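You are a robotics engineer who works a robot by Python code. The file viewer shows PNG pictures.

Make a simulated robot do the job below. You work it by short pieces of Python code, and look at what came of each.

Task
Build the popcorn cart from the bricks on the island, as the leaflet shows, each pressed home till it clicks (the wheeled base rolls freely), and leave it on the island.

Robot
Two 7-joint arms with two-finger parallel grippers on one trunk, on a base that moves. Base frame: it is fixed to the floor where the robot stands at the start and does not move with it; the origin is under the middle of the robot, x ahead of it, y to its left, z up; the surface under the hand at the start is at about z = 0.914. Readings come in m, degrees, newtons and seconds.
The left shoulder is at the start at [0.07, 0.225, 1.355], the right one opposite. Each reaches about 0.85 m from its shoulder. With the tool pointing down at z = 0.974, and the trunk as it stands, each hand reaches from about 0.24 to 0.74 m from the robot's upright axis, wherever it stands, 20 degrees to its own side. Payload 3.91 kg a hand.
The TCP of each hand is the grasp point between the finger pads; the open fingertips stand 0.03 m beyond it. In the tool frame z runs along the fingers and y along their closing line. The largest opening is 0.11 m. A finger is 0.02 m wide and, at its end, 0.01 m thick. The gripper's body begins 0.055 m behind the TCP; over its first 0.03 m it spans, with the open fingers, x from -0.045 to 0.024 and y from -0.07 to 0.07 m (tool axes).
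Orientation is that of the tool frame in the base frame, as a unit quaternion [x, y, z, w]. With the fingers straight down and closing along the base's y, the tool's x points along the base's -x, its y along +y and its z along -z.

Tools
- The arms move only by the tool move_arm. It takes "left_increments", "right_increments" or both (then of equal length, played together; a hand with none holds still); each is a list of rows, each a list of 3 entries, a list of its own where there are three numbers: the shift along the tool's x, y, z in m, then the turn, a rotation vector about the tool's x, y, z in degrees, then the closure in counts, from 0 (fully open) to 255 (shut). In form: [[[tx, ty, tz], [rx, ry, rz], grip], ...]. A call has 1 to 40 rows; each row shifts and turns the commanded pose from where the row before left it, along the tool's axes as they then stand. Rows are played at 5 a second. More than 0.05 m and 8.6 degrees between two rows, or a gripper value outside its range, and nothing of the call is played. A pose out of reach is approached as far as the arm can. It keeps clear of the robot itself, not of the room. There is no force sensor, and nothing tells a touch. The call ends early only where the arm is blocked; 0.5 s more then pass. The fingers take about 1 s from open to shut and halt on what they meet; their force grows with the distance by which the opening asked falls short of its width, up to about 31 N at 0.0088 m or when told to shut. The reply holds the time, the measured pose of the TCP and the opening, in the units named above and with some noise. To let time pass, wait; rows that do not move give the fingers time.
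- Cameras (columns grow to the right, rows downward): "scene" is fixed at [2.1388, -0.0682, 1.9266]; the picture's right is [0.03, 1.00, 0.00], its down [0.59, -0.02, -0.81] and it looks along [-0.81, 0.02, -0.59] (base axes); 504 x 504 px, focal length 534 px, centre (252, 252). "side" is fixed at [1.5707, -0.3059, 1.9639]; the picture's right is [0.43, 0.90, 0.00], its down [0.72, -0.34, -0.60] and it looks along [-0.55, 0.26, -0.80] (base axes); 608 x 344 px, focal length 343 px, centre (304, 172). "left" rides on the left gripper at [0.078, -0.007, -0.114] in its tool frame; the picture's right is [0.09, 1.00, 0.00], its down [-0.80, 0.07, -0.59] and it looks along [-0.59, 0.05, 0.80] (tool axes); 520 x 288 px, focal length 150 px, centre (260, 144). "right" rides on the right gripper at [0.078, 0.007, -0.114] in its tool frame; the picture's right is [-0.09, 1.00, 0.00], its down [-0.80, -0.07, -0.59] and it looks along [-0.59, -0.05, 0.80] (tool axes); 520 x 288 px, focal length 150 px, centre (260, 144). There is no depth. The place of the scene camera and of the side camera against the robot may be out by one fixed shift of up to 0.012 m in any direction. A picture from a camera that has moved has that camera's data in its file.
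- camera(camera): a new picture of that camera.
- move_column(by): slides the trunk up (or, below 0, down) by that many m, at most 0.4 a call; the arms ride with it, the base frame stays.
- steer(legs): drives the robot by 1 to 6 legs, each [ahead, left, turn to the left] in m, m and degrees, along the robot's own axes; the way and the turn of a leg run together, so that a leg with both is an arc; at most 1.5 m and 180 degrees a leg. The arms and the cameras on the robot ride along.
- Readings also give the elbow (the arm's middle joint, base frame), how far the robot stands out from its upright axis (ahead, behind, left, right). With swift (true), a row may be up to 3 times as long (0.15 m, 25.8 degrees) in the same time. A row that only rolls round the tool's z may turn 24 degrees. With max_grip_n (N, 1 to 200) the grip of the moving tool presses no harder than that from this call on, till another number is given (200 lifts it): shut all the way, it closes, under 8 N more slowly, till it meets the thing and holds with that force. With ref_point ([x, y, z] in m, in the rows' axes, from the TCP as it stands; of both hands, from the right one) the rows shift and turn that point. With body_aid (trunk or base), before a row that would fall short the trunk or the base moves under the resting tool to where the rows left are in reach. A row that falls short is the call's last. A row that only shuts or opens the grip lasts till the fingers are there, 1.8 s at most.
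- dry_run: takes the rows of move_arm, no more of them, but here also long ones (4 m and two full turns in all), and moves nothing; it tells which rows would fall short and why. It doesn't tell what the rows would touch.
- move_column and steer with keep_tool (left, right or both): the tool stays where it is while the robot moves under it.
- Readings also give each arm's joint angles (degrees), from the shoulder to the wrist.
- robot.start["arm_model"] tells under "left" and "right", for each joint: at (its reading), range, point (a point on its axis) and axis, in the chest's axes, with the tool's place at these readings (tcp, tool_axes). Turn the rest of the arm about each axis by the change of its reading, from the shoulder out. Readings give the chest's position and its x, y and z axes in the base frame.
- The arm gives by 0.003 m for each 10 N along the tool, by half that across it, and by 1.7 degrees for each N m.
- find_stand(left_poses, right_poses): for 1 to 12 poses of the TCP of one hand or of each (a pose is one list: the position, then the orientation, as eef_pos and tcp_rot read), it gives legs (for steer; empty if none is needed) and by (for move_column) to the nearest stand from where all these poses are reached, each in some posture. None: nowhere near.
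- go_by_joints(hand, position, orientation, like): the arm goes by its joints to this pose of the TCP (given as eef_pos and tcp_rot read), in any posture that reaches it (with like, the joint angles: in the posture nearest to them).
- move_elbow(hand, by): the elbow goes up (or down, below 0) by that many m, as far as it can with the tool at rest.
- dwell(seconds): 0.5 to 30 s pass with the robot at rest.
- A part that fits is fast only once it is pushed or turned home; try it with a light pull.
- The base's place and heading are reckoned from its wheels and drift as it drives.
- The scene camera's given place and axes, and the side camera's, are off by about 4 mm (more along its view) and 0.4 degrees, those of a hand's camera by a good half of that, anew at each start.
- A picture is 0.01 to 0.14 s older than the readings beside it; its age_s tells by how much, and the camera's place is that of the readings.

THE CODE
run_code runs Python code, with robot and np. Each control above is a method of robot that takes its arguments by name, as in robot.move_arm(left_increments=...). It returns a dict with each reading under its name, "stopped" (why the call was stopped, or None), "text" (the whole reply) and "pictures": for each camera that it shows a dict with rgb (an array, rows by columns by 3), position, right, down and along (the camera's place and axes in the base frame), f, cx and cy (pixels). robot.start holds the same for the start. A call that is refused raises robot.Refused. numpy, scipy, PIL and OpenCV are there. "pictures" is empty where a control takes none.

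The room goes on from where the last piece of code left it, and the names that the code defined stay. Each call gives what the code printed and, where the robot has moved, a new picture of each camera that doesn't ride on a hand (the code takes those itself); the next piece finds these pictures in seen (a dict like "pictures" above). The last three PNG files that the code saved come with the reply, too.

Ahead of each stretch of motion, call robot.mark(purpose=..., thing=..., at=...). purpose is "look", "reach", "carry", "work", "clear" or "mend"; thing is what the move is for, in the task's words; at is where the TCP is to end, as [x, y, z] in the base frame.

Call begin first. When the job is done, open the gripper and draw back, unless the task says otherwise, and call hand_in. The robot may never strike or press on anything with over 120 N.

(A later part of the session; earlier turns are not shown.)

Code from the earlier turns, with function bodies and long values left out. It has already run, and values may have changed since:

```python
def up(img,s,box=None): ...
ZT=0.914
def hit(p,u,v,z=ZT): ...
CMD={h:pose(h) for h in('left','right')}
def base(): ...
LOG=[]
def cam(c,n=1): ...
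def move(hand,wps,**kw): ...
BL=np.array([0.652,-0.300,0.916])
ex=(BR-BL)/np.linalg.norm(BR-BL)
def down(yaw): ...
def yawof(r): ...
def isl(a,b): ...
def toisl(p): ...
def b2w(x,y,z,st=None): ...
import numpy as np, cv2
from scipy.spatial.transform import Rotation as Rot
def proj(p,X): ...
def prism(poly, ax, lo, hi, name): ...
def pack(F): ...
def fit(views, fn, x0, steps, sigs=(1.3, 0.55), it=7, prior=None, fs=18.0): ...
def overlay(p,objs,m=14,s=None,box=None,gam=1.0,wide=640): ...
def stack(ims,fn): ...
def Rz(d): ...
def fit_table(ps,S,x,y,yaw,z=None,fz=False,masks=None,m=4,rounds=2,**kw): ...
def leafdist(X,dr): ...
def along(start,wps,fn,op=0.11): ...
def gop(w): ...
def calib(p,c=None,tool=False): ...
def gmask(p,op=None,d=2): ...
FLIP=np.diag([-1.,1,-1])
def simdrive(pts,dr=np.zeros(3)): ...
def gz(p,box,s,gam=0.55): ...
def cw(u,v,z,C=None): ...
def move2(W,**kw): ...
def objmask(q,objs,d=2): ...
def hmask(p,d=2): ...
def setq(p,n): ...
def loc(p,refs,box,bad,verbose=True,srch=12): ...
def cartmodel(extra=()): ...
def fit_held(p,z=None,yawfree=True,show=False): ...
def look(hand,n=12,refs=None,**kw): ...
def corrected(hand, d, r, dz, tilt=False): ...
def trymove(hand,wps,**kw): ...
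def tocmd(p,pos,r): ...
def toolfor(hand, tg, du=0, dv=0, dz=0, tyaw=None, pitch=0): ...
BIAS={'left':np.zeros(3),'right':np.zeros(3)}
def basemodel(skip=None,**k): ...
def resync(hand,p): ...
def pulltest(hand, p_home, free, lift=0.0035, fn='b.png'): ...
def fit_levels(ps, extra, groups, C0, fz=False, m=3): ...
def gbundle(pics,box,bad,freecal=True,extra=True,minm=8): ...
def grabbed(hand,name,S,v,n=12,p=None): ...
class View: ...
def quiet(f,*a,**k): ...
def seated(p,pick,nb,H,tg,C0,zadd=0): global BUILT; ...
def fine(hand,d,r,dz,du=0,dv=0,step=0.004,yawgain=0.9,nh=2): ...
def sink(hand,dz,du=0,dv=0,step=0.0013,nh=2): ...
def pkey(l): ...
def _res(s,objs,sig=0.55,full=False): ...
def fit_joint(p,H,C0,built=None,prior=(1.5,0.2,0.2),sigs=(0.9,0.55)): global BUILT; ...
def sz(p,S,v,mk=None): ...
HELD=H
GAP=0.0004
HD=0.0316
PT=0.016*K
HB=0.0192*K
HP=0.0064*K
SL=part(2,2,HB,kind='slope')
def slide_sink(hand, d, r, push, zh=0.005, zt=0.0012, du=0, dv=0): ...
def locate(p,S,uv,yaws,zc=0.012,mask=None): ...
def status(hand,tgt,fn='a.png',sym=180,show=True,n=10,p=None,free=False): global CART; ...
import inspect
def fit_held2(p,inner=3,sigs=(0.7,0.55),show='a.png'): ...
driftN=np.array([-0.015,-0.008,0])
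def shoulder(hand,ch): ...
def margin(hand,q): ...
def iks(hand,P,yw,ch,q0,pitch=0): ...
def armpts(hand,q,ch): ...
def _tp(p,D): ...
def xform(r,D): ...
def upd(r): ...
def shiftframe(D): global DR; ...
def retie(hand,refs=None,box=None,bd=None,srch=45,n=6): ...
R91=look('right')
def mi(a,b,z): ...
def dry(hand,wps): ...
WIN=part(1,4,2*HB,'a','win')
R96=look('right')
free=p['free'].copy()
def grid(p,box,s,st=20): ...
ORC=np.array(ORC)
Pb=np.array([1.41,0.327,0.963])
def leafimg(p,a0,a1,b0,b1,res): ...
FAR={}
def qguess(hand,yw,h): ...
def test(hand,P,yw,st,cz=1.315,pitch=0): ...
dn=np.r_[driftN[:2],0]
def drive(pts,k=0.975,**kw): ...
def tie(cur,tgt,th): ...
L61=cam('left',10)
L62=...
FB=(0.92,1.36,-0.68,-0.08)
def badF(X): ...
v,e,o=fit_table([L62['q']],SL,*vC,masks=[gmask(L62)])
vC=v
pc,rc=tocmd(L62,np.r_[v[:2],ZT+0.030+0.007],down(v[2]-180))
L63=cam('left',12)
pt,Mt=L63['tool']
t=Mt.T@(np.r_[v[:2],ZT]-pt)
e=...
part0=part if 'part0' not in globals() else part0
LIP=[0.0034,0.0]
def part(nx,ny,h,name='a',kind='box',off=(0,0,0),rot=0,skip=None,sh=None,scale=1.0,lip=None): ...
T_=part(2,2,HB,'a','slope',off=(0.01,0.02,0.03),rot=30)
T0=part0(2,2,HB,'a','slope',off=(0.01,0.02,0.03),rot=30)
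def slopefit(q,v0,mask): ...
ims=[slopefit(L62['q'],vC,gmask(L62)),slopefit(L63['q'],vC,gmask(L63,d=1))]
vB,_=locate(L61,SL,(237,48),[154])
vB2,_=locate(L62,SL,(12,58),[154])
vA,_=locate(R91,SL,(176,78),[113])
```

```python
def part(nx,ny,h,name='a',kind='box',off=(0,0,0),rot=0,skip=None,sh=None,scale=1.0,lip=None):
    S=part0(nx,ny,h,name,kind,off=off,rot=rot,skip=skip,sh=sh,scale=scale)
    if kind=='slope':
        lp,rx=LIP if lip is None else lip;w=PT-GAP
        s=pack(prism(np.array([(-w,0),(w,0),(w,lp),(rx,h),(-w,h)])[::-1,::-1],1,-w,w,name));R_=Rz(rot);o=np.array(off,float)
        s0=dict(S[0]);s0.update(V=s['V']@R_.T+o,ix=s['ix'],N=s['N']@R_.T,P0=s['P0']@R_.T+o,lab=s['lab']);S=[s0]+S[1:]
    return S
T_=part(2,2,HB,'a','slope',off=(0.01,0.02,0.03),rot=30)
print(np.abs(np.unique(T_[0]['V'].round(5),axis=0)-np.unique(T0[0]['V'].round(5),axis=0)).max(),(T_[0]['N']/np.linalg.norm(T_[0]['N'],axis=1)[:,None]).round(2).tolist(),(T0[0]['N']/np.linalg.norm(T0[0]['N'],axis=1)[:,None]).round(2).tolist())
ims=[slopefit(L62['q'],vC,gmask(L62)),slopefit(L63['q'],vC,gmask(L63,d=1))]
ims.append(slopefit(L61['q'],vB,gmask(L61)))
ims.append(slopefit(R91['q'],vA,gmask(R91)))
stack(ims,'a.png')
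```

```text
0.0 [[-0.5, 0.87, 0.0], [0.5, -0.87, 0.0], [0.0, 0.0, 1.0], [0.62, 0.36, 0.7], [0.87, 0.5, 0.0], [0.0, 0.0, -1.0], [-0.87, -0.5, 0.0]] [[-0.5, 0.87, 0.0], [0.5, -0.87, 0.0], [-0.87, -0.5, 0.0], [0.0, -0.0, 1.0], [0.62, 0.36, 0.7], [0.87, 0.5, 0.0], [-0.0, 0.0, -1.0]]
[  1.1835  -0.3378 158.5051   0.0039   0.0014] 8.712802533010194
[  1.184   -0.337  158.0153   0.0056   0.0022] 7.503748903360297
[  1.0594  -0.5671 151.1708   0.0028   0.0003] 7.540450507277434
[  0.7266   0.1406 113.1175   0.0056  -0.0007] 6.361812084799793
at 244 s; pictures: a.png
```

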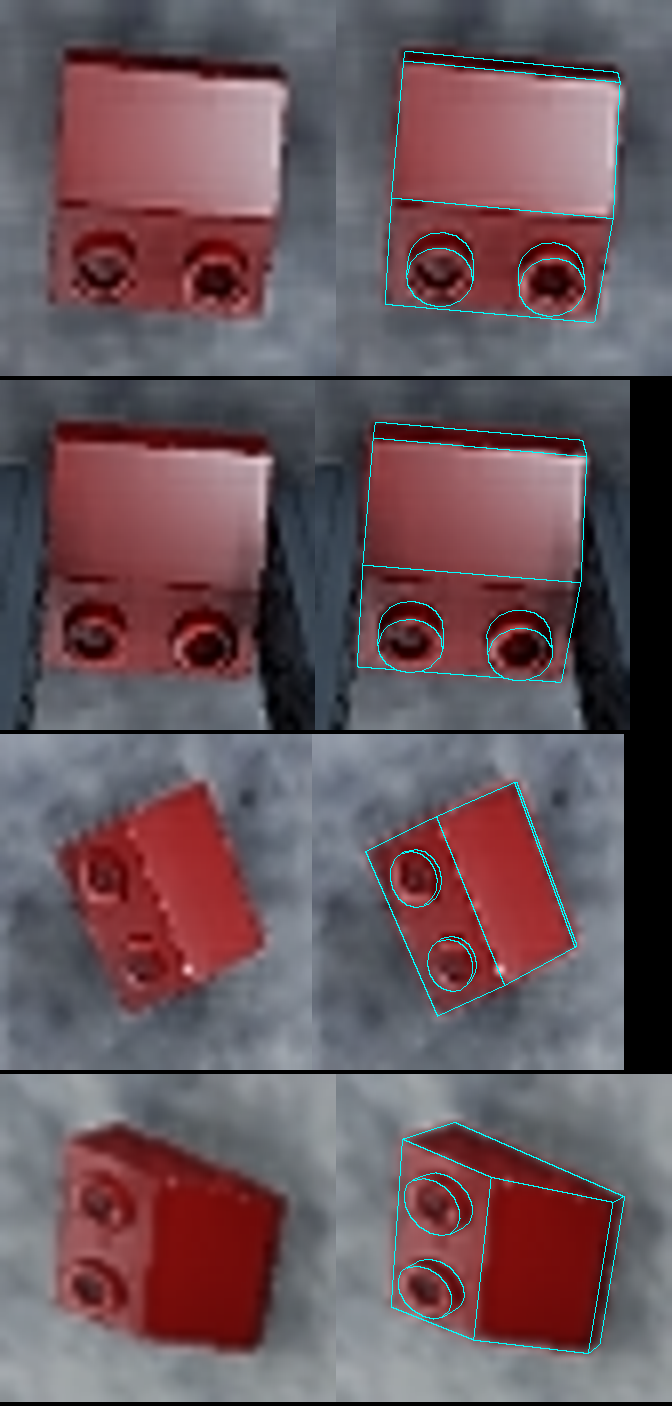

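```python
LIP=[0.005,0.0];SL=part(2,2,HB,'a','slope');HELD['left']['S']=SL
HELD['left']['t']=np.array([-0.0015,0,0.03726])
for k in(3,5): fit_held2(L63,inner=k,show=None)
p0,r0=CMD['left']
wps=[(p0+[0.004,0,0.022],r0,255,0.022),(np.r_[1.235,-0.375,1.01],down(-5),255),(np.r_[1.22,-0.475,1.09],down(20),255)]
print(along(CMD['left'],wps,lambda X:leafdist(X,driftN),0.035))
robot.mark(purpose='carry',thing='red slope',at=wps[-1][0].tolist())
r=trymove('left',wps)
def mb(a,b,h): return tuple(np.r_[isl(a,b)+driftN[:2],h])
route=[mb(1.52,0.0,122),mb(1.60,0.45,158),mb(1.55,0.85,193)]
simdrive(route,driftN)
```

```text
held t [-1.74  0.52 37.26] dyaw -0.25 rms 8.5
held t [-1.71  0.43 37.26] dyaw 0.15 rms 8.7
[np.float64(0.048), np.float64(0.03), np.float64(0.051)]
left t 246.3 stopped None pos [ 1.2224 -0.4738  1.0887] err [ 2.4  1.2 -1.3] rot err [-0.47  0.04 -0.01] open 0.0304 q [118.1, 23.7, -108.8, 125.8, -69.5, 17.0, 106.0]
leaflet, counter-to-axis, cabinet-to-base, stool legs-to-base
[[0.132 0.245 0.14  0.123]
 [0.462 0.642 0.533 0.085]
 [0.502 0.665 0.555 0.062]]
at 246 s; pictures: scene, side
```

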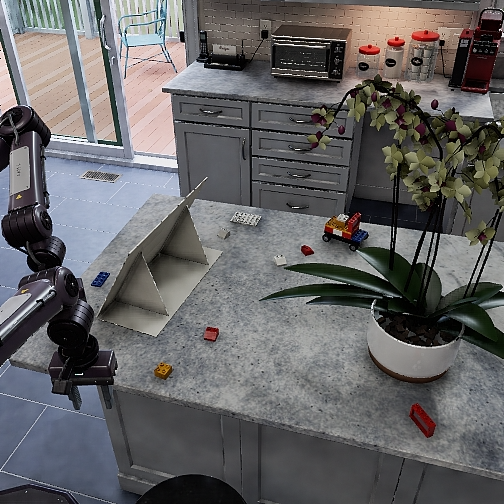

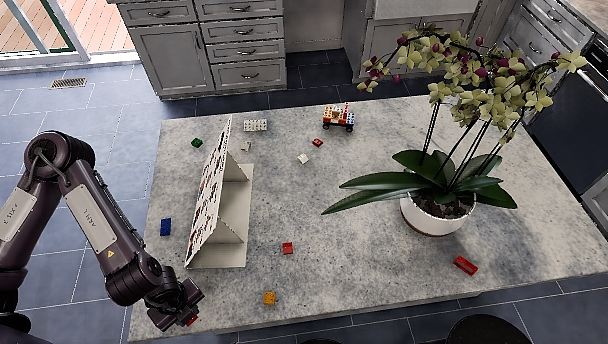

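```python
robot.mark(purpose='reach',thing='red window',at=(Pb+driftN).tolist())
r=drive([mb(1.53,0.0,122),mb(1.63,0.48,160)],k=1)
print(toisl(base()[:2]-driftN[:2]));simdrive([mb(1.555,0.85,195)],driftN)
if not r['stopped'] and toisl(base()[:2]-driftN[:2])[0]>1.58:
    r=drive([mb(1.555,0.85,195)],k=1);print(toisl(base()[:2]-driftN[:2]))
L64=cam('left',8);R99=cam('right',8);stack([np.array(up(L64['rgb'],2)),np.array(up(R99['rgb'],2))],'a.png')
```

```text
drive 252.2 None [  2.0206  -0.4306 161.2712] aim [  2.019  -0.439 160.   ]
[1.6291 0.4887]
leaflet, counter-to-axis, cabinet-to-base, stool legs-to-base
[[0.537 0.67  0.56  0.066]]
drive 255.3 None [   2.0634   -0.0555 -164.6288] aim [  2.058  -0.064 195.   ]
[1.5575 0.8593]
at 255 s; pictures: scene, side, a.png
```

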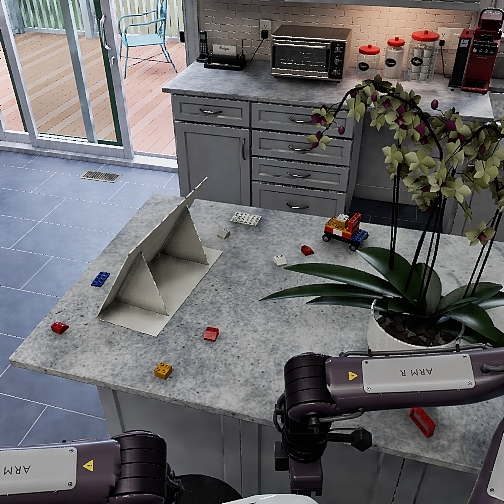

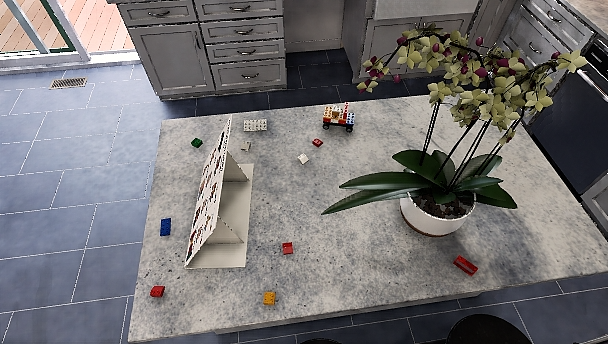

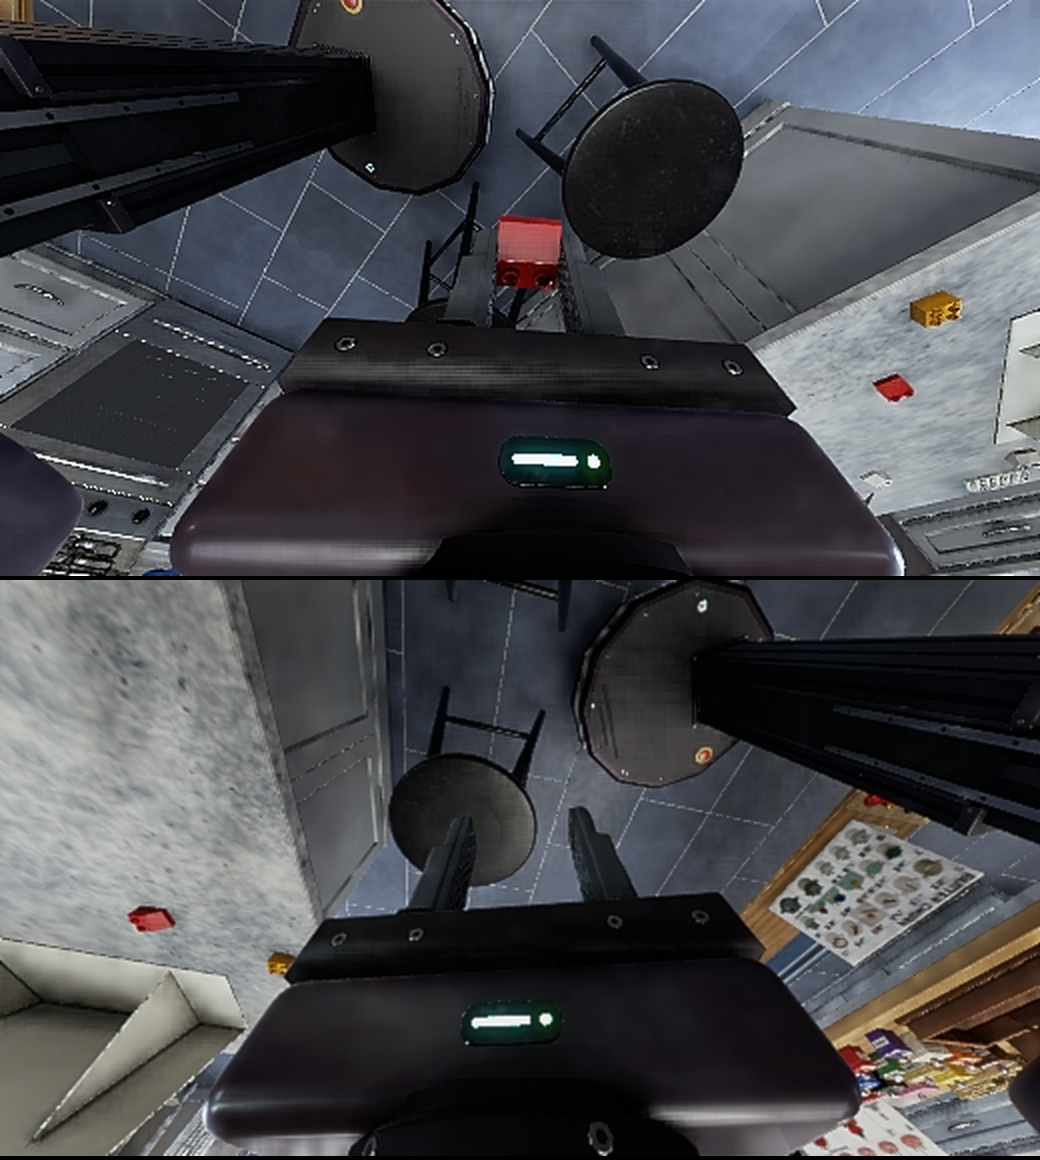

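```python
def legs_to(pts,start=None):
    c=base() if start is None else np.array(start,float);out=[]
    for t in pts:
        t=np.array(t,float);th=np.radians((t[2]-c[2]+180)%360-180);d=t[:2]-c[:2]
        a=np.radians(c[2])+th/2;s=np.sinc(th/2/np.pi)
        v=np.array([np.cos(a)*d[0]+np.sin(a)*d[1],-np.sin(a)*d[0]+np.cos(a)*d[1]])/s
        out.append([float(v[0]),float(v[1]),float(np.degrees(th))]);c=t
    return out
setq(R99,np.zeros(6));setq(L64,np.zeros(6))
a1=hit(R99['q'],75.5,169,ZT+0.01);a2=hit(L64['q'],468,155,ZT+0.012);print(a1[:2]-FAR['RSd'][:2]-dn[:2],a2[:2]-FAR['Y22b'][:2]-dn[:2])
p0,r0=CMD['right'];print(p0,yawof(r0))
g=gop(0.05);ph=np.r_[Pb[:2]+driftN[:2]+[0.008,0],1.01]
wps=[(np.r_[(p0[:2]+ph[:2])/2,1.06],down(232),g),(ph,down(202),g,0.035),(ph,down(202),g)]
print(along(CMD['right'],wps,lambda X:np.linalg.norm(X[:,None]-(ORC+driftN)[None],axis=2).min(),0.06),along(CMD['right'],wps,lambda X:np.linalg.norm(X[:,:2]-[1.17,0.37],axis=1).min()-0.11,0.06))
r=trymove('right',wps)
if r:
    R100=cam('right',12);setq(R100,np.zeros(6));up(R100['rgb'],2).save('b.png')
```

```text
[ 0.0057 -0.0047] [ 0.008 -0.006]
[1.6335 0.0179 1.1004] -89.3839608035842
[np.float64(0.316), np.float64(0.133), np.float64(0.133)] [np.float64(0.23), np.float64(0.075), np.float64(0.075)]
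right t 258.9 stopped None pos [1.4035 0.319  1.0116] err [0.5 0.  1.6] rot err [0.07 0.25 0.21] open 0.0503 q [104.3, 54.3, -130.0, 54.7, -70.7, 22.6, 84.8]
at 259 s; pictures: scene, side, b.png
```

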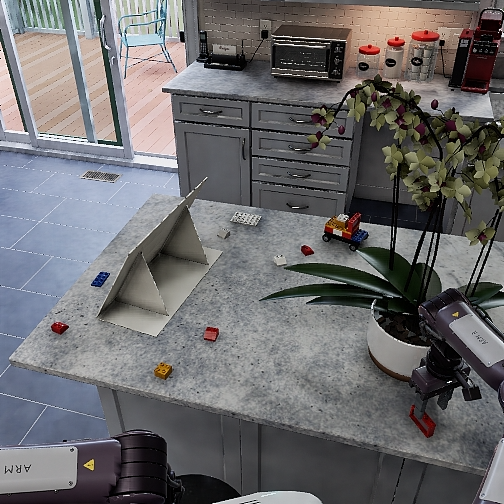

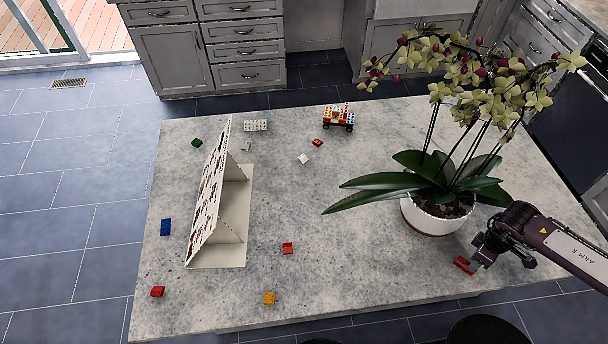

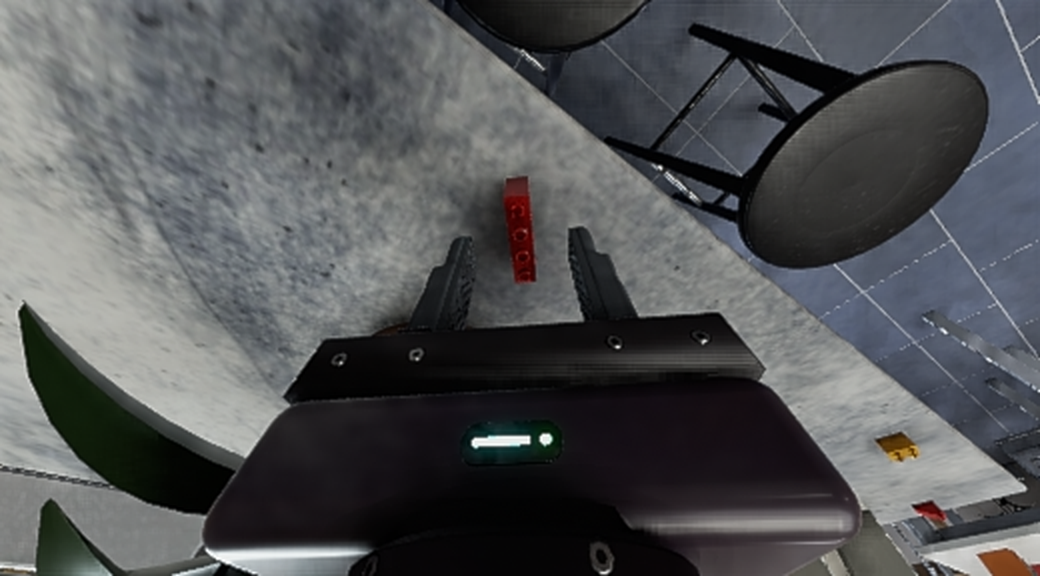

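```python
v,im=locate(R100,WIN,(260,114),[112],zc=0.03)
v2,e,o=fit_table([R100['q']],WIN,*v,fz=True,masks=[gmask(R100)]);print(v2,e,R100['tool'][0])
vb=v
pc,rc=tocmd(R100,np.r_[v[:2],ZT+0.030+0.019],down(v[2]+90))
r=trymove('right',[(pc+[0,0,0.02],rc,gop(0.04),0.015),(pc,rc,gop(0.032),0.01),(pc,rc,gop(0.032)),(pc,rc,255)])
R101=cam('right',12)
loc(R101,[R100],(1.28,1.55,0.15,0.65),lambda X: not(toisl(X-driftN)[0]<0.86) or np.linalg.norm(X[:2]-[1.17,0.37])<0.15)
pt,Mt=R101['tool'];t=Mt.T@(np.r_[v[:2],ZT]-pt);print(t);t[1]=0
HELD['right']=dict(name='red window',S=WIN,M=FLIP@Rz(-90),t=t,pick=R101)
print(fit_held(R101)[1]);M_,t_=fit_held2(R101,inner=4)
```

```text
[(np.float64(4.8), [1.3922, 0.3161, 112.7465])]
[  1.3915   0.3159 112.9554   0.9126] 4.780193917314243 [1.4036 0.3196 1.011 ]
right t 261.2 stopped None pos [1.3905 0.3149 0.962 ] err [-1.  -0.6 -0. ] rot err [ 0.13 -0.09  0.13] open 0.0144 q [95.1, 49.6, -128.7, 46.9, -65.0, 25.4, 84.9]
loc 148 111 n [-0.84  1.11 -0.66 -0.01 -0.01  0.05] res 0.05 tool [1.3923 0.3152 0.9624] -cmd [ 0.81 -0.29  0.35] [ 0.19 -0.01  0.1 ]
[ 0.0001 -0.0007  0.0484]
held t [ 0.89  0.02 48.36] dyaw -0.09 rms 5.4
[0.0009 0.     0.0484]
held t [ 0.4  -0.1  48.36] dyaw 0.08 rms 5.3
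at 261 s; pictures: scene, side, a.png
```

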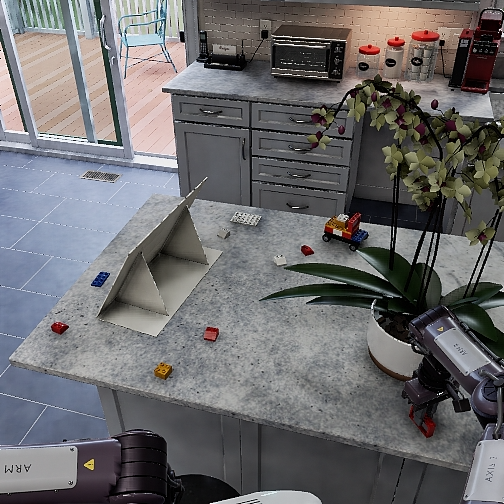

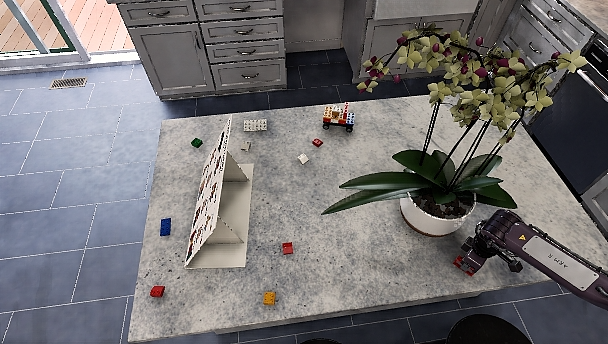

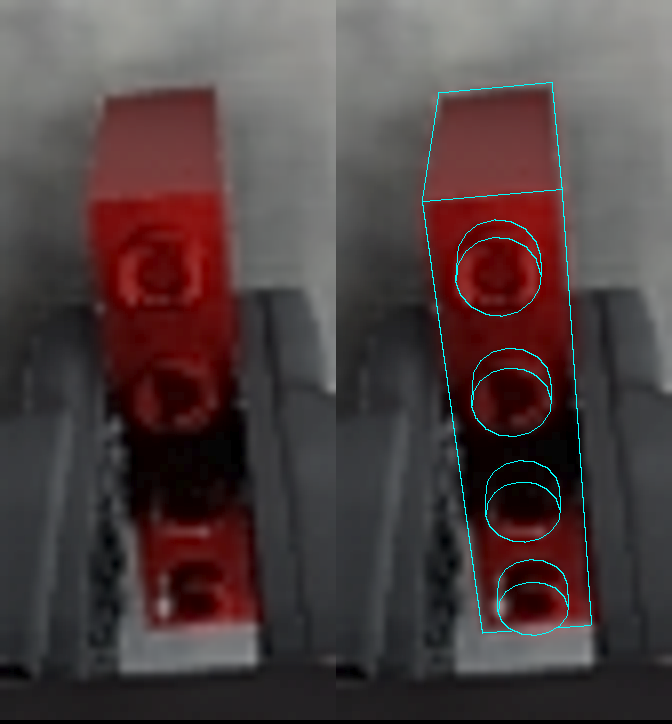

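```python
HELD['right']['t']=np.array([0.0005,0,0.04836])
p0,r0=CMD['right'];hd=base()[2]
wps=[(p0+[0.005,-0.002,0.03],r0,255,0.03),(np.r_[p0[:2]*0.5+b2w(0.38,-0.2,0)[:2]*0.5,1.07],down(hd+50),255),(b2w(0.38,-0.2,1.11),down(hd+95),255)]
robot.mark(purpose='carry',thing='red window',at=cw(-3.5*PT,0,0.106).tolist())
r=trymove('right',wps)
route=[mb(1.65,0.42,160),mb(1.45,-0.2,125),(1.03,-1.10,85),(0.30,-0.90,60),(-0.06,-0.45,20)]
simdrive(route+[mb(-0.355,0.76,-17.5)],driftN)
if r:
    r=drive(route,k=1);print(toisl(base()[:2]-driftN[:2]));simdrive([mb(-0.355,0.76,-17.5)],driftN)
```

```text
right t 265.0 stopped None pos [1.6463 0.0364 1.1111] err [ 2.3 -0.3  1.1] rot err [ 0.41 -0.01  0.06] open 0.0144 q [128.3, 51.6, -120.2, 129.5, -76.6, 18.2, 69.1]
leaflet, counter-to-axis, cabinet-to-base, stool legs-to-base
[[0.538 0.68  0.57  0.074]
 [0.458 0.6   0.494 0.125]
 [0.279 0.445 0.246 0.324]
 [0.279 0.453 0.245 0.52 ]
 [0.34  0.366 0.129 0.84 ]
 [0.234 0.355 0.09  0.939]]
drive 281.4 None [-0.0802 -0.4157 18.5712] aim [-0.06 -0.45 20.  ]
[-0.3795 -0.1275]
leaflet, counter-to-axis, cabinet-to-base, stool legs-to-base
[[0.243 0.355 0.09  0.939]]
at 281 s; pictures: scene, side
```

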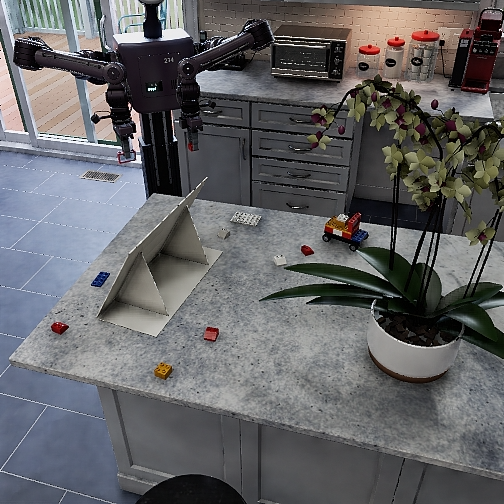

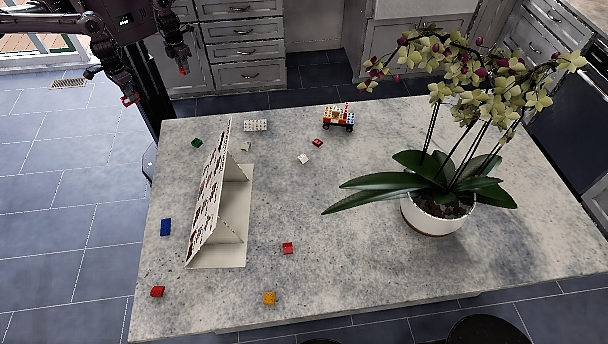

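```python
sd3=cam('side',4);sc3=cam('scene',4)
for h,zc in(('left',0.01),('right',0.02)):
    p_,r_=CMD[h];X=p_+r_.apply(HELD[h]['t'])+[0,0,zc]-driftN
    a=proj(sd3,X);I=sd3['rgb'].astype(float);m=(I[...,0]>1.8*I[...,1])&(I[...,0]>70);yy,xx=np.nonzero(m);k=np.hypot(xx-a[0],yy-a[1])<22
    print(h,a.round(1),k.sum(),(hit(sd3,xx[k].mean()+.5,yy[k].mean()+.5,X[2])-X).round(3))
r=drive([mb(-0.355,0.76,-17.5)],k=1);print(toisl(base()[:2]-driftN[:2]))
retie('right');R102=look('right');up(R102['rgb'],2).save('a.png');print(toisl(base()[:2]-driftN[:2]),base())
```

```text
left [183.7  70.6] 30 [-0.002 -0.007 -0.   ]
right [129.1  97.8] 44 [0.018 0.006 0.   ]
drive 286.3 None [  0.2182   0.4304 -18.3288] aim [  0.209   0.424 -17.5  ]
[-0.3486  0.7693]
retie 910 inliers 905 shift [0.9 6.8] turn 0.71
loc 152 918 n [ 0.33 -0.31 -0.66  0.06 -0.04  0.02] res 0.07 tool [0.5079 0.1202 1.1103] -cmd [ 1.73 -1.75 -0.98] [ 0.08 -0.14 -0.11]
[-0.352   0.7677] [  0.2145   0.4299 -17.6165]
at 286 s; pictures: scene, side, a.png
```

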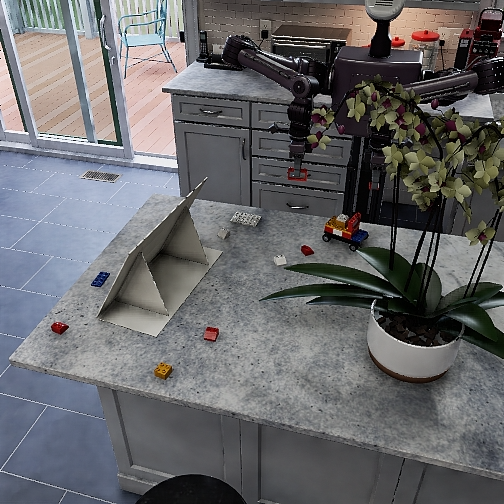

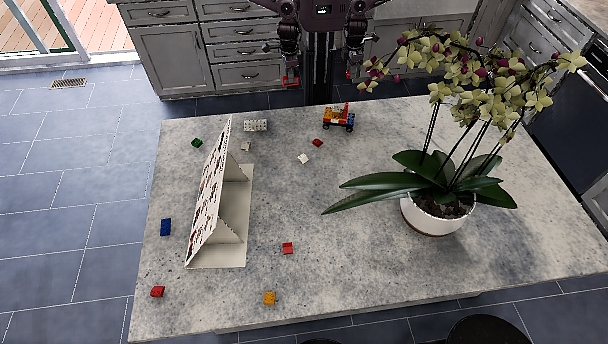

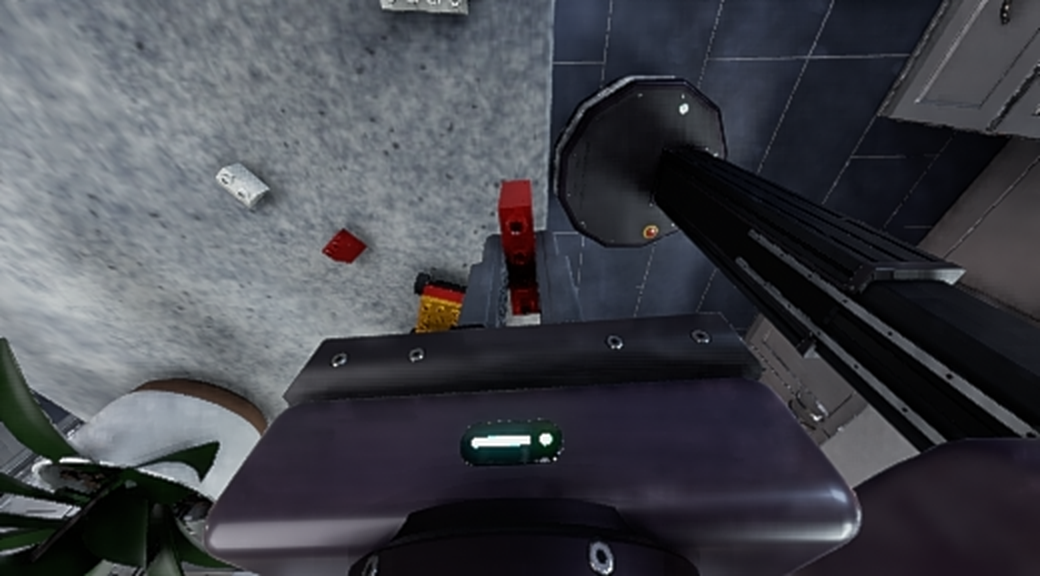

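```python
def fit_held3(p,S,M,t0,inner=None,tilt=False,show=None):
    q=calib(p,tool=True)
    def fn(v,i=0): return [(S,Rot.from_euler('zy',[v[3],v[4] if tilt else 0],degrees=True).as_matrix()@M,t0+v[:3]/1000)]
    v=np.zeros(5 if tilt else 4);mk=gmask(p,d=1)
    if inner: mk=mk|(cv2.erode(objmask(q,fn(v),0).astype(np.uint8),np.ones((2*inner+1,2*inner+1),np.uint8))>0)
    v,e=fit([View(q,fn(v),m=3,mask=mk)],fn,v,[.3,.3,.4,.5]+[.7]*tilt,prior=[3,0.5,3,0.7]+[3]*tilt,sigs=(0.7,0.55));print(p['id'],(t0*1000+v[:3]).round(2),v[3:].round(2),round(e,1))
    if show: stack([overlay(q,fn(v),gam=0.7,m=10,wide=700)],show)
    return v
for p_ in(R96,LOG[129],R101,R102): fit_held3(p_,WIN,FLIP@Rz(-90),np.array([0,0,0.049]))
BIAS['right']=np.array([0.0017,-0.0017,-0.001])
TG=np.array([-3.5*PT,0,HD+HB+HP,0])
ph,rh=toolfor('right',TG,dz=0.016,tyaw=90);p0,r0=CMD['right'];hd=base()[2]
wr=[(ph+[-0.01,-0.015,0.03],down(yawof(rh)-8),255),(ph,rh,255,0.012),(ph,rh,255),(ph,rh,255)]
wl=[(b2w(0.38,0.17,1.09),down(hd-50),255)]
r=move2({'right':wr,'left':wl})
if r: p,d,r=status('right',TG)
```

```text
128 [-0.61 -0.22 50.06] [0.83] 7.4
129 [ 1.1  -0.01 47.93] [0.77] 12.7
148 [-0.47 -0.12 50.92] [0.02] 5.3
152 [-0.58 -0.28 50.09] [0.33] 6.1
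right t 289.9 stopped None pos [0.6265 0.227  1.0361] err [ 0.2 -1.8 -0.3] rot err [ 0.15 -0.29  0.11] open 0.0144 q [114.6, 18.4, -123.0, 103.3, -60.6, 16.8, 10.1]
left t 289.9 stopped None pos [0.6275 0.4775 1.0868] err [-0.7  0.6 -3.2] rot err [0. 0. 0.] open 0.0304 q [123.2, 44.8, -119.8, 127.1, -71.9, 14.9, 118.8]
[153] offset [-1.11 -0.09 16.81] rot [-0.13 -0.27 -0.13] | cart [ 0.6604  0.2724 54.9033] held d [-0.  0. -0.] rms 10.6 | tool-cmd [ 0.92 -2.79 -0.19] n [-0.3 -2.1 -0.7  0.   0.1 -0.2]
at 290 s; pictures: scene, side, a.png
```

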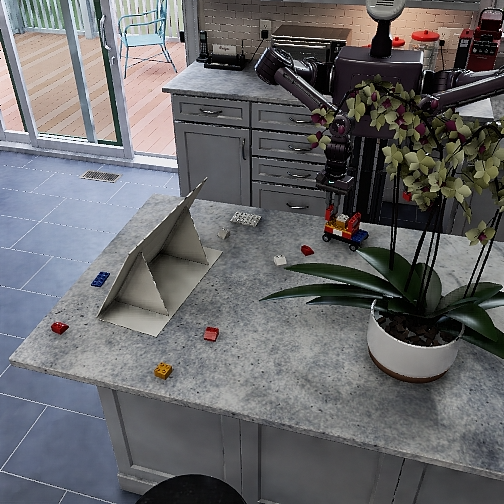

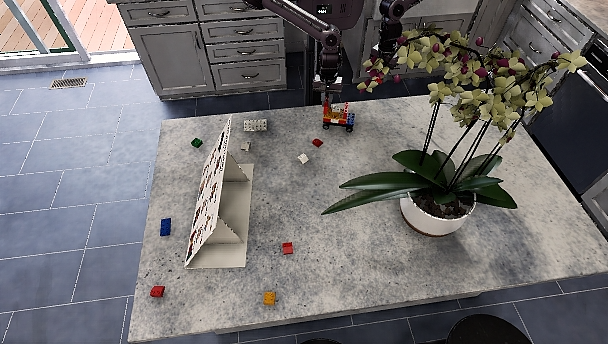

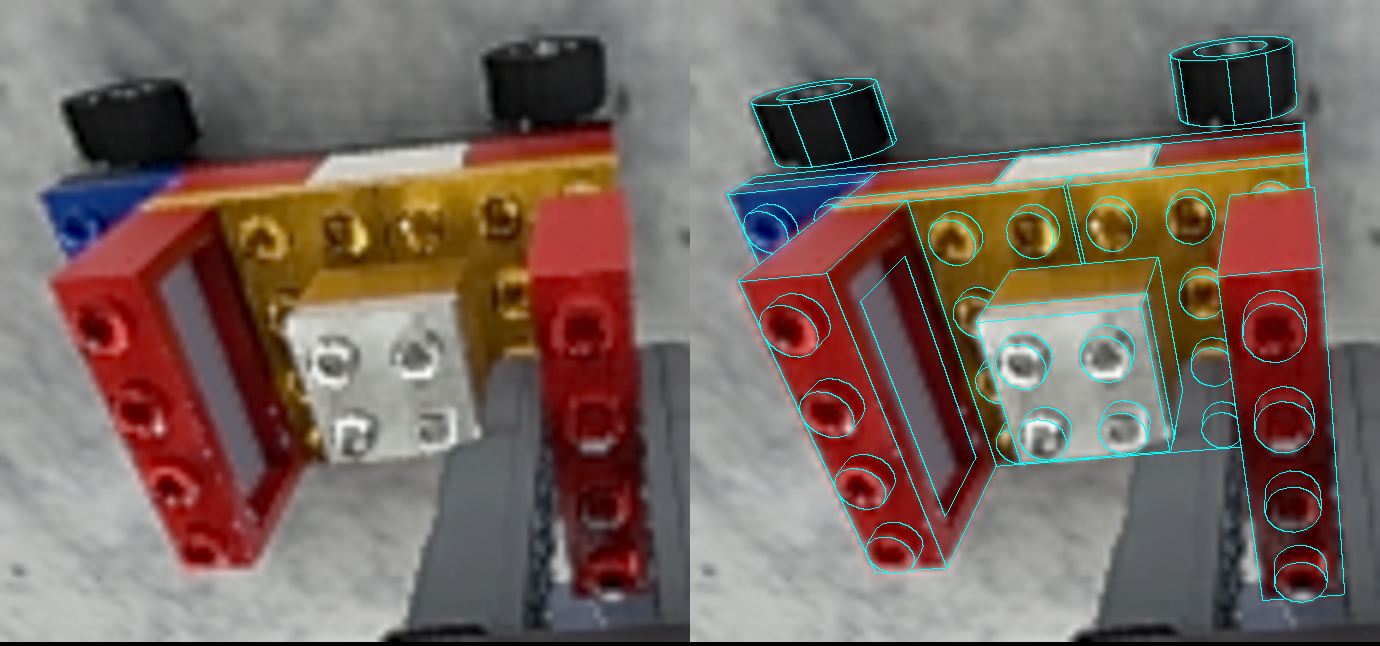

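```python
HELD['right']['t']=np.array([0.0001,0.0001,0.0493])
p,d,r=status('right',TG,p=p,show=False)
fine('right',d,r,0.0062)
p,d,r=status('right',TG,show=False)
```

```text
[153] offset [-1.2   0.3  15.87] rot [-0.13 -0.27 -0.13] | cart [ 0.6604  0.2724 54.9033] held d [0. 0. 0.] rms 10.6 | tool-cmd [ 0.92 -2.79 -0.19] n [-0.3 -2.1 -0.7  0.   0.1 -0.2]
right t 291.1 stopped None pos [0.6276 0.2292 1.0268] err [ 0.4 -0.4  0. ] rot err [ 0.04 -0.25  0.11] open 0.0144 q [113.3, 17.8, -123.4, 102.7, -60.0, 15.7, 10.2]
[154] offset [0.37 0.5  6.11] rot [-0.15 -0.26 -0.16] | cart [ 0.6604  0.2724 54.9242] held d [ 0. -0. -0.] rms 9.9 | tool-cmd [ 0.68 -2.18 -0.29] n [-0.1 -1.6  0.1  0.2  0.  -0. ]
at 291 s; pictures: scene, side
```

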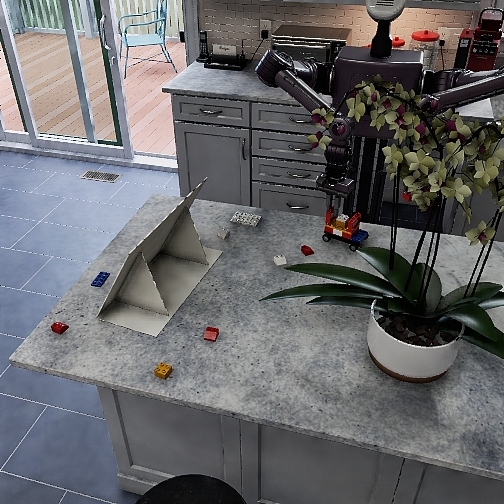

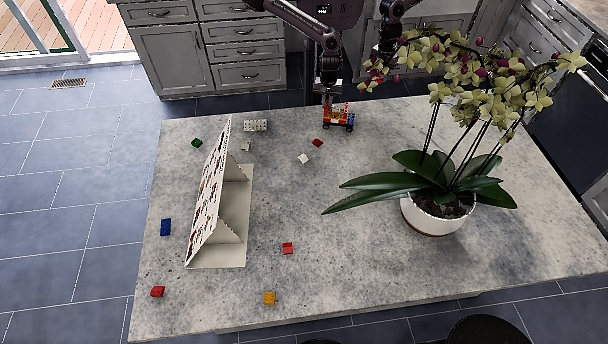

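```python
def seat(hand,TG,pdr,sym=180,aim=(0,0),tol=0.00028,press=0.009,zdip=0.0039,n=3,zh=0.0056,st=None):
    global free
    st=st or status
    p,d,r=pdr;aim=np.array(aim,float)
    for k in range(n):
        e=d[:2]-aim
        if np.abs(e).max()<=tol and abs(r[2])<0.45: break
        pp,rr=corrected(hand,d-np.r_[aim,0],r*[0,0,0.8 if abs(r[2])>0.3 else 0],min(max(d[2]-0.0003,zh),zh+0.001))
        move(hand,[(pp,rr,255,0.003),(pp,rr,255),(pp,rr,255)]);p,d,r=st(hand,TG,sym=sym,show=False)
    e=d[:2]-aim
    if np.abs(e).max()>tol*1.3: print('not centred');return p,d,r,False
    free=p['free'].copy()
    sink(hand,d[2]-0.0017,du=-0.5*e[0],dv=-0.5*e[1]);p,d,r=st(hand,TG,sym=sym,show=not press)
    if d[2]>zdip: print('no dip');return p,d,r,False
    if press: sink(hand,press,step=0.0018);p,d,r=st(hand,TG,sym=sym)
    return p,d,r,True
robot.mark(purpose='work',thing='red window',at=(CMD['right'][0]-[0,0,0.006]).tolist())
p,d,r,ok=seat('right',TG,(p,d,r),aim=(0.0001,0))
```

```text
right t 291.8 stopped None pos [0.6276 0.2293 1.0269] err [0.1 0.2 0.4] rot err [ 0.15 -0.29  0.11] open 0.0144 q [113.3, 17.8, -123.4, 102.7, -60.0, 15.8, 10.2]
[155] offset [0.46 0.54 6.28] rot [-0.14 -0.27 -0.12] | cart [ 0.6604  0.2724 54.8824] held d [-0. -0. -0.] rms 10.5 | tool-cmd [ 0.5  -1.59  0.19] n [ 0.  -1.6  0.1  0.2  0.  -0. ]
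right t 292.5 stopped None pos [0.6272 0.228  1.0267] err [-0.5 -0.5  0.5] rot err [ 0.15 -0.29  0.11] open 0.0144 q [113.2, 17.8, -123.5, 102.6, -59.9, 15.7, 10.0]
[156] offset [ 0.02 -0.24  5.56] rot [-0.14 -0.26 -0.11] | cart [ 0.6604  0.2724 54.8624] held d [-0. -0. -0.] rms 10.0 | tool-cmd [ 0.6  -1.71 -0.23] n [ 0.9 -2.3  0.7  0.1  0.1 -0.1]
right t 293.6 stopped None pos [0.6281 0.2302 1.0226] err [0.5 1.6 0.3] rot err [ 0.15 -0.29  0.11] open 0.0144 q [112.8, 17.6, -123.6, 102.2, -59.7, 15.5, 10.0]
[157] offset [ 0.07 -0.01  2.89] rot [-0.14 -0.28 -0.22] | cart [ 0.661   0.2732 54.9779] held d [-0. -0. -0.] rms 9.9 | tool-cmd [ 1.16 -0.99  0.96] n [ 0.4 -2.  -0.1 -0.  -0.  -0.1]
right t 295.1 stopped None pos [0.6276 0.2309 1.0179] err [-0.   2.3  4.6] rot err [ 0.33 -0.47  0.11] open 0.0144 q [112.0, 17.7, -123.9, 101.9, -59.1, 14.8, 9.6]
[158] offset [-0.32  0.92 -2.54] rot [-0.24 -0.76 -5.1 ] | cart [ 0.6585  0.2759 59.9121] held d [0.   0.01 0.  ] rms 14.4 | tool-cmd [ 1.47 -1.06  4.53] n [-0.2 -2.5 -0.6  0.4 -0.1 -0. ]
at 295 s; pictures: scene, side, a.png
```

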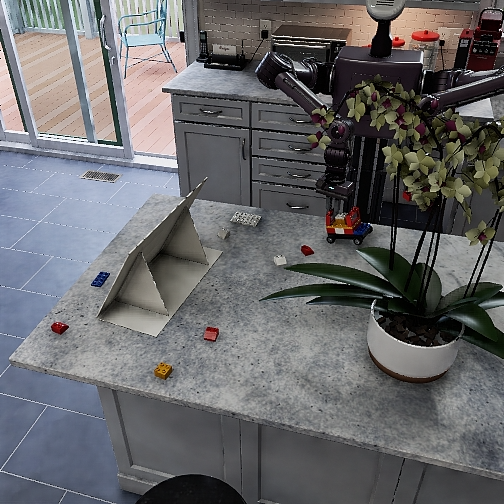

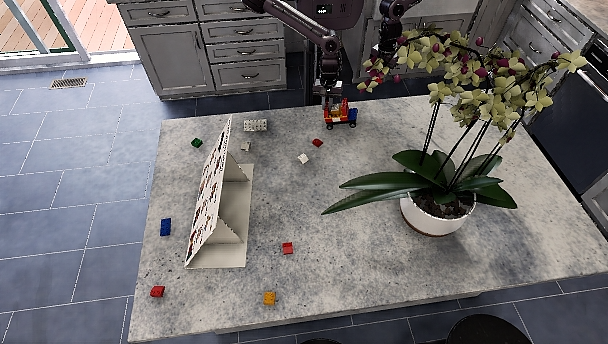

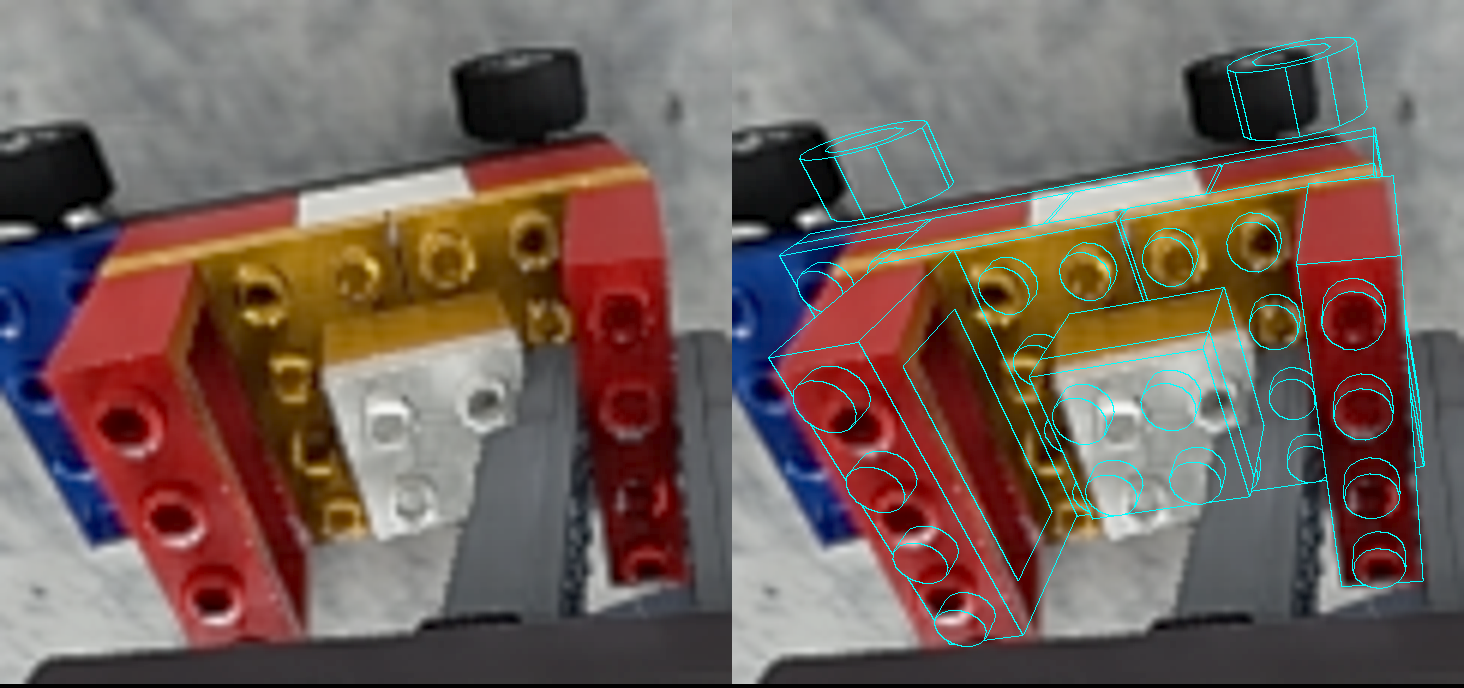

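```python
PT_=p
sd3=cam('side',8);sc3=cam('scene',8)
stack([np.hstack([gz(sc3,(315,185,385,255),9,0.7),gz(sd3,(305,70,375,140),9,0.7)])],'b.png')
Sb=basemodel();print([ (s['V'].min(0).round(4).tolist(),s['V'].max(0).round(4).tolist()) for s in Sb[-4:]],Sb[0]['V'].min(0),Sb[0]['V'].max(0))
C0=np.array([0.661,0.2732,54.98]);CART=C0.copy()
S=cartmodel()
ax=np.array([-0.0475,0,0.014])
def fn(v,i=0):
    M=Rz(v[2]);Pm_=Rot.from_euler('y',-v[3],degrees=True).as_matrix()
    return [(S,M@Pm_,np.r_[v[:2],ZT]+M@(ax-Pm_@ax))]
best=None
for th in(8,14,20):
    v=np.r_[C0[:2]+Rz(C0[2])[:2,0]*0.04*np.radians(th),C0[2],th]
    v,e=fit([View(PT_['q'],fn(v),m=5,mask=hmask(PT_,1))],fn,v,[4e-4,4e-4,.5,.7],sigs=(2,1.2,0.55));print(v,e)
    if best is None or e<best[1]: best=(v,e)
H=HELD['right'];pt,Mt=PT_['tool']
stack([overlay(PT_['q'],fn(best[0])+[(H['S'],Mt@H['M'],pt+Mt@H['t'])],gam=0.7,m=6,wide=700)],'a.png')
```

```text
[([-0.0619, 0.033, -0.0002], [-0.0345, 0.046, 0.0272]), ([-0.0619, -0.046, -0.0002], [-0.0345, -0.033, 0.0272]), ([0.0345, 0.033, -0.0002], [0.0619, 0.046, 0.0272]), ([0.0345, -0.046, -0.0002], [0.0619, -0.033, 0.0272])] [-0.0633 -0.0314  0.0252] [0.0633 0.0314 0.0316]
[ 0.6692  0.2853 55.1457 16.7693] 9.885239785574559
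[ 0.6692  0.2854 55.1679 16.8329] 9.917878382470525
[ 0.6691  0.2853 55.2308 16.7114] 10.064189763238621
at 298 s; pictures: b.png, a.png
```

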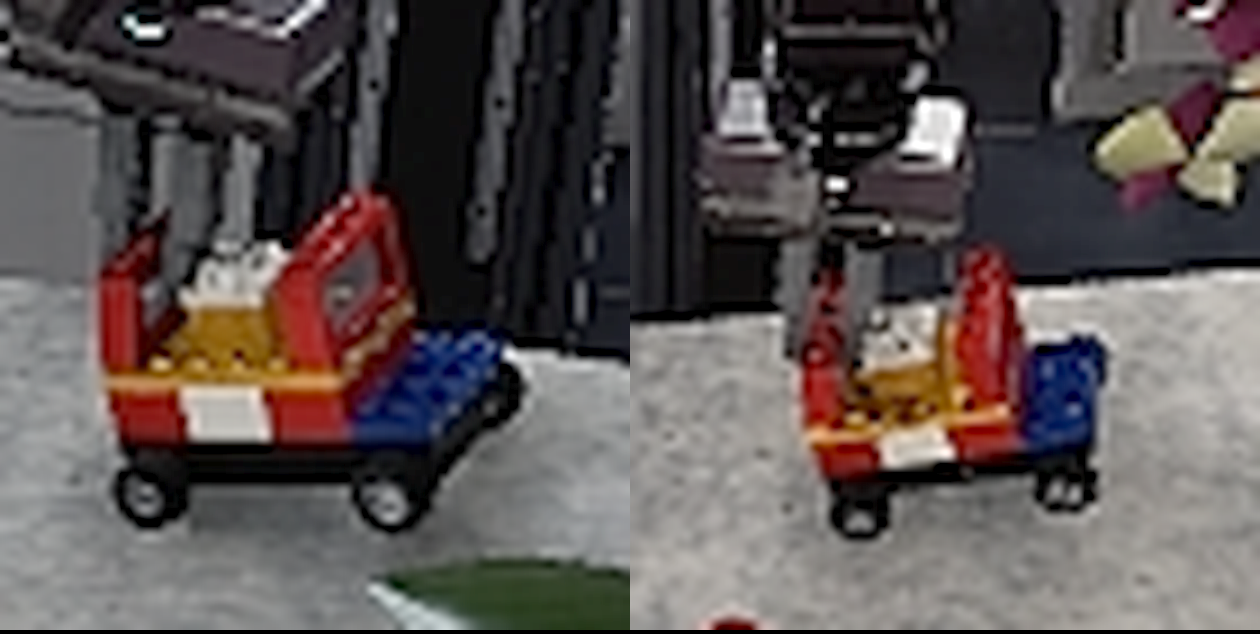

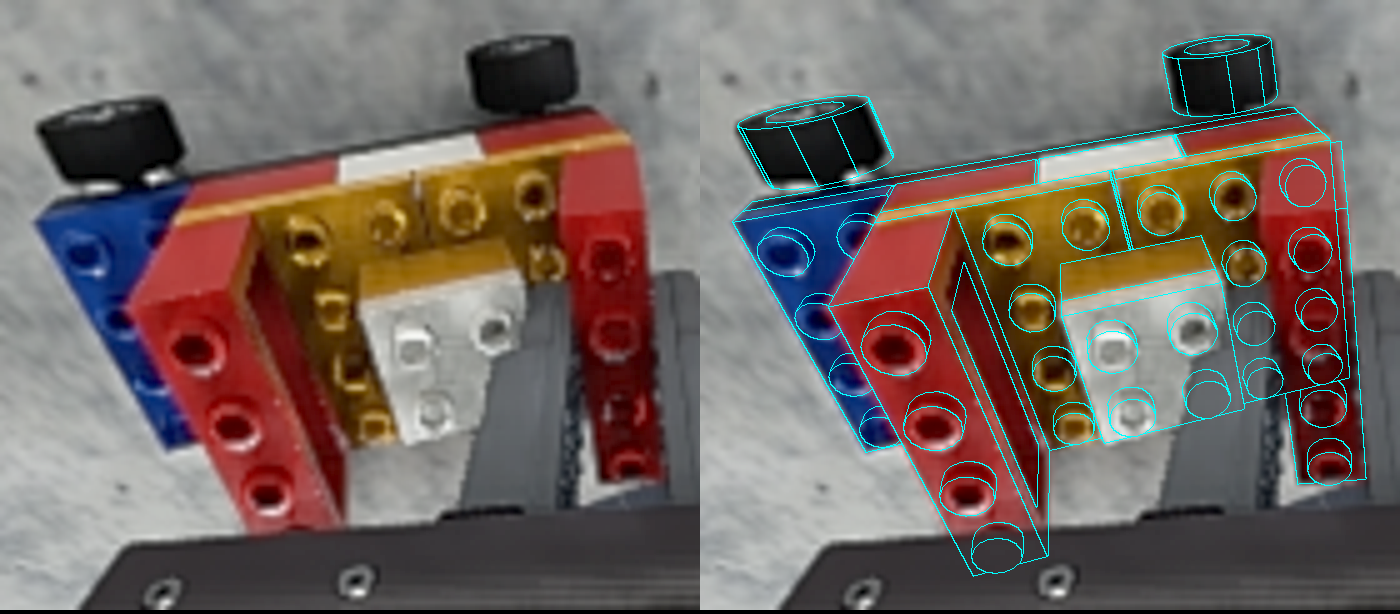

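```python
robot.mark(purpose='mend',thing='red window',at=(CMD['right'][0]+[0,0,0.016]).tolist())
pc,rc=CMD['right']
move('right',[(pc+[0,0,0.003],rc,255,0.0015),(pc+[0,0,0.012],rc,255,0.0007),(pc+[0,0,0.016],rc,255,0.002),(pc+[0,0,0.016],rc,255)])
CART=C0.copy();p,d,r=status('right',TG)
```

```text
right t 302.1 stopped None pos [0.6282 0.2286 1.0302] err [0.6 0.  0.9] rot err [-0.11  0.04  0.  ] open 0.0147 q [114.4, 17.4, -124.1, 102.6, -59.6, 16.9, 10.3]
[161] offset [-5.88 -2.58  8.53] rot [-0.04  0.01  0.72] | cart [ 0.6628  0.2773 54.0046] held d [ 0. -0.  0.] rms 11.7 | tool-cmd [ 0.98 -2.46 -0.4 ] n [-0.1 -2.8  0.   0.1  0.1 -0. ]
at 302 s; pictures: scene, side, a.png
```

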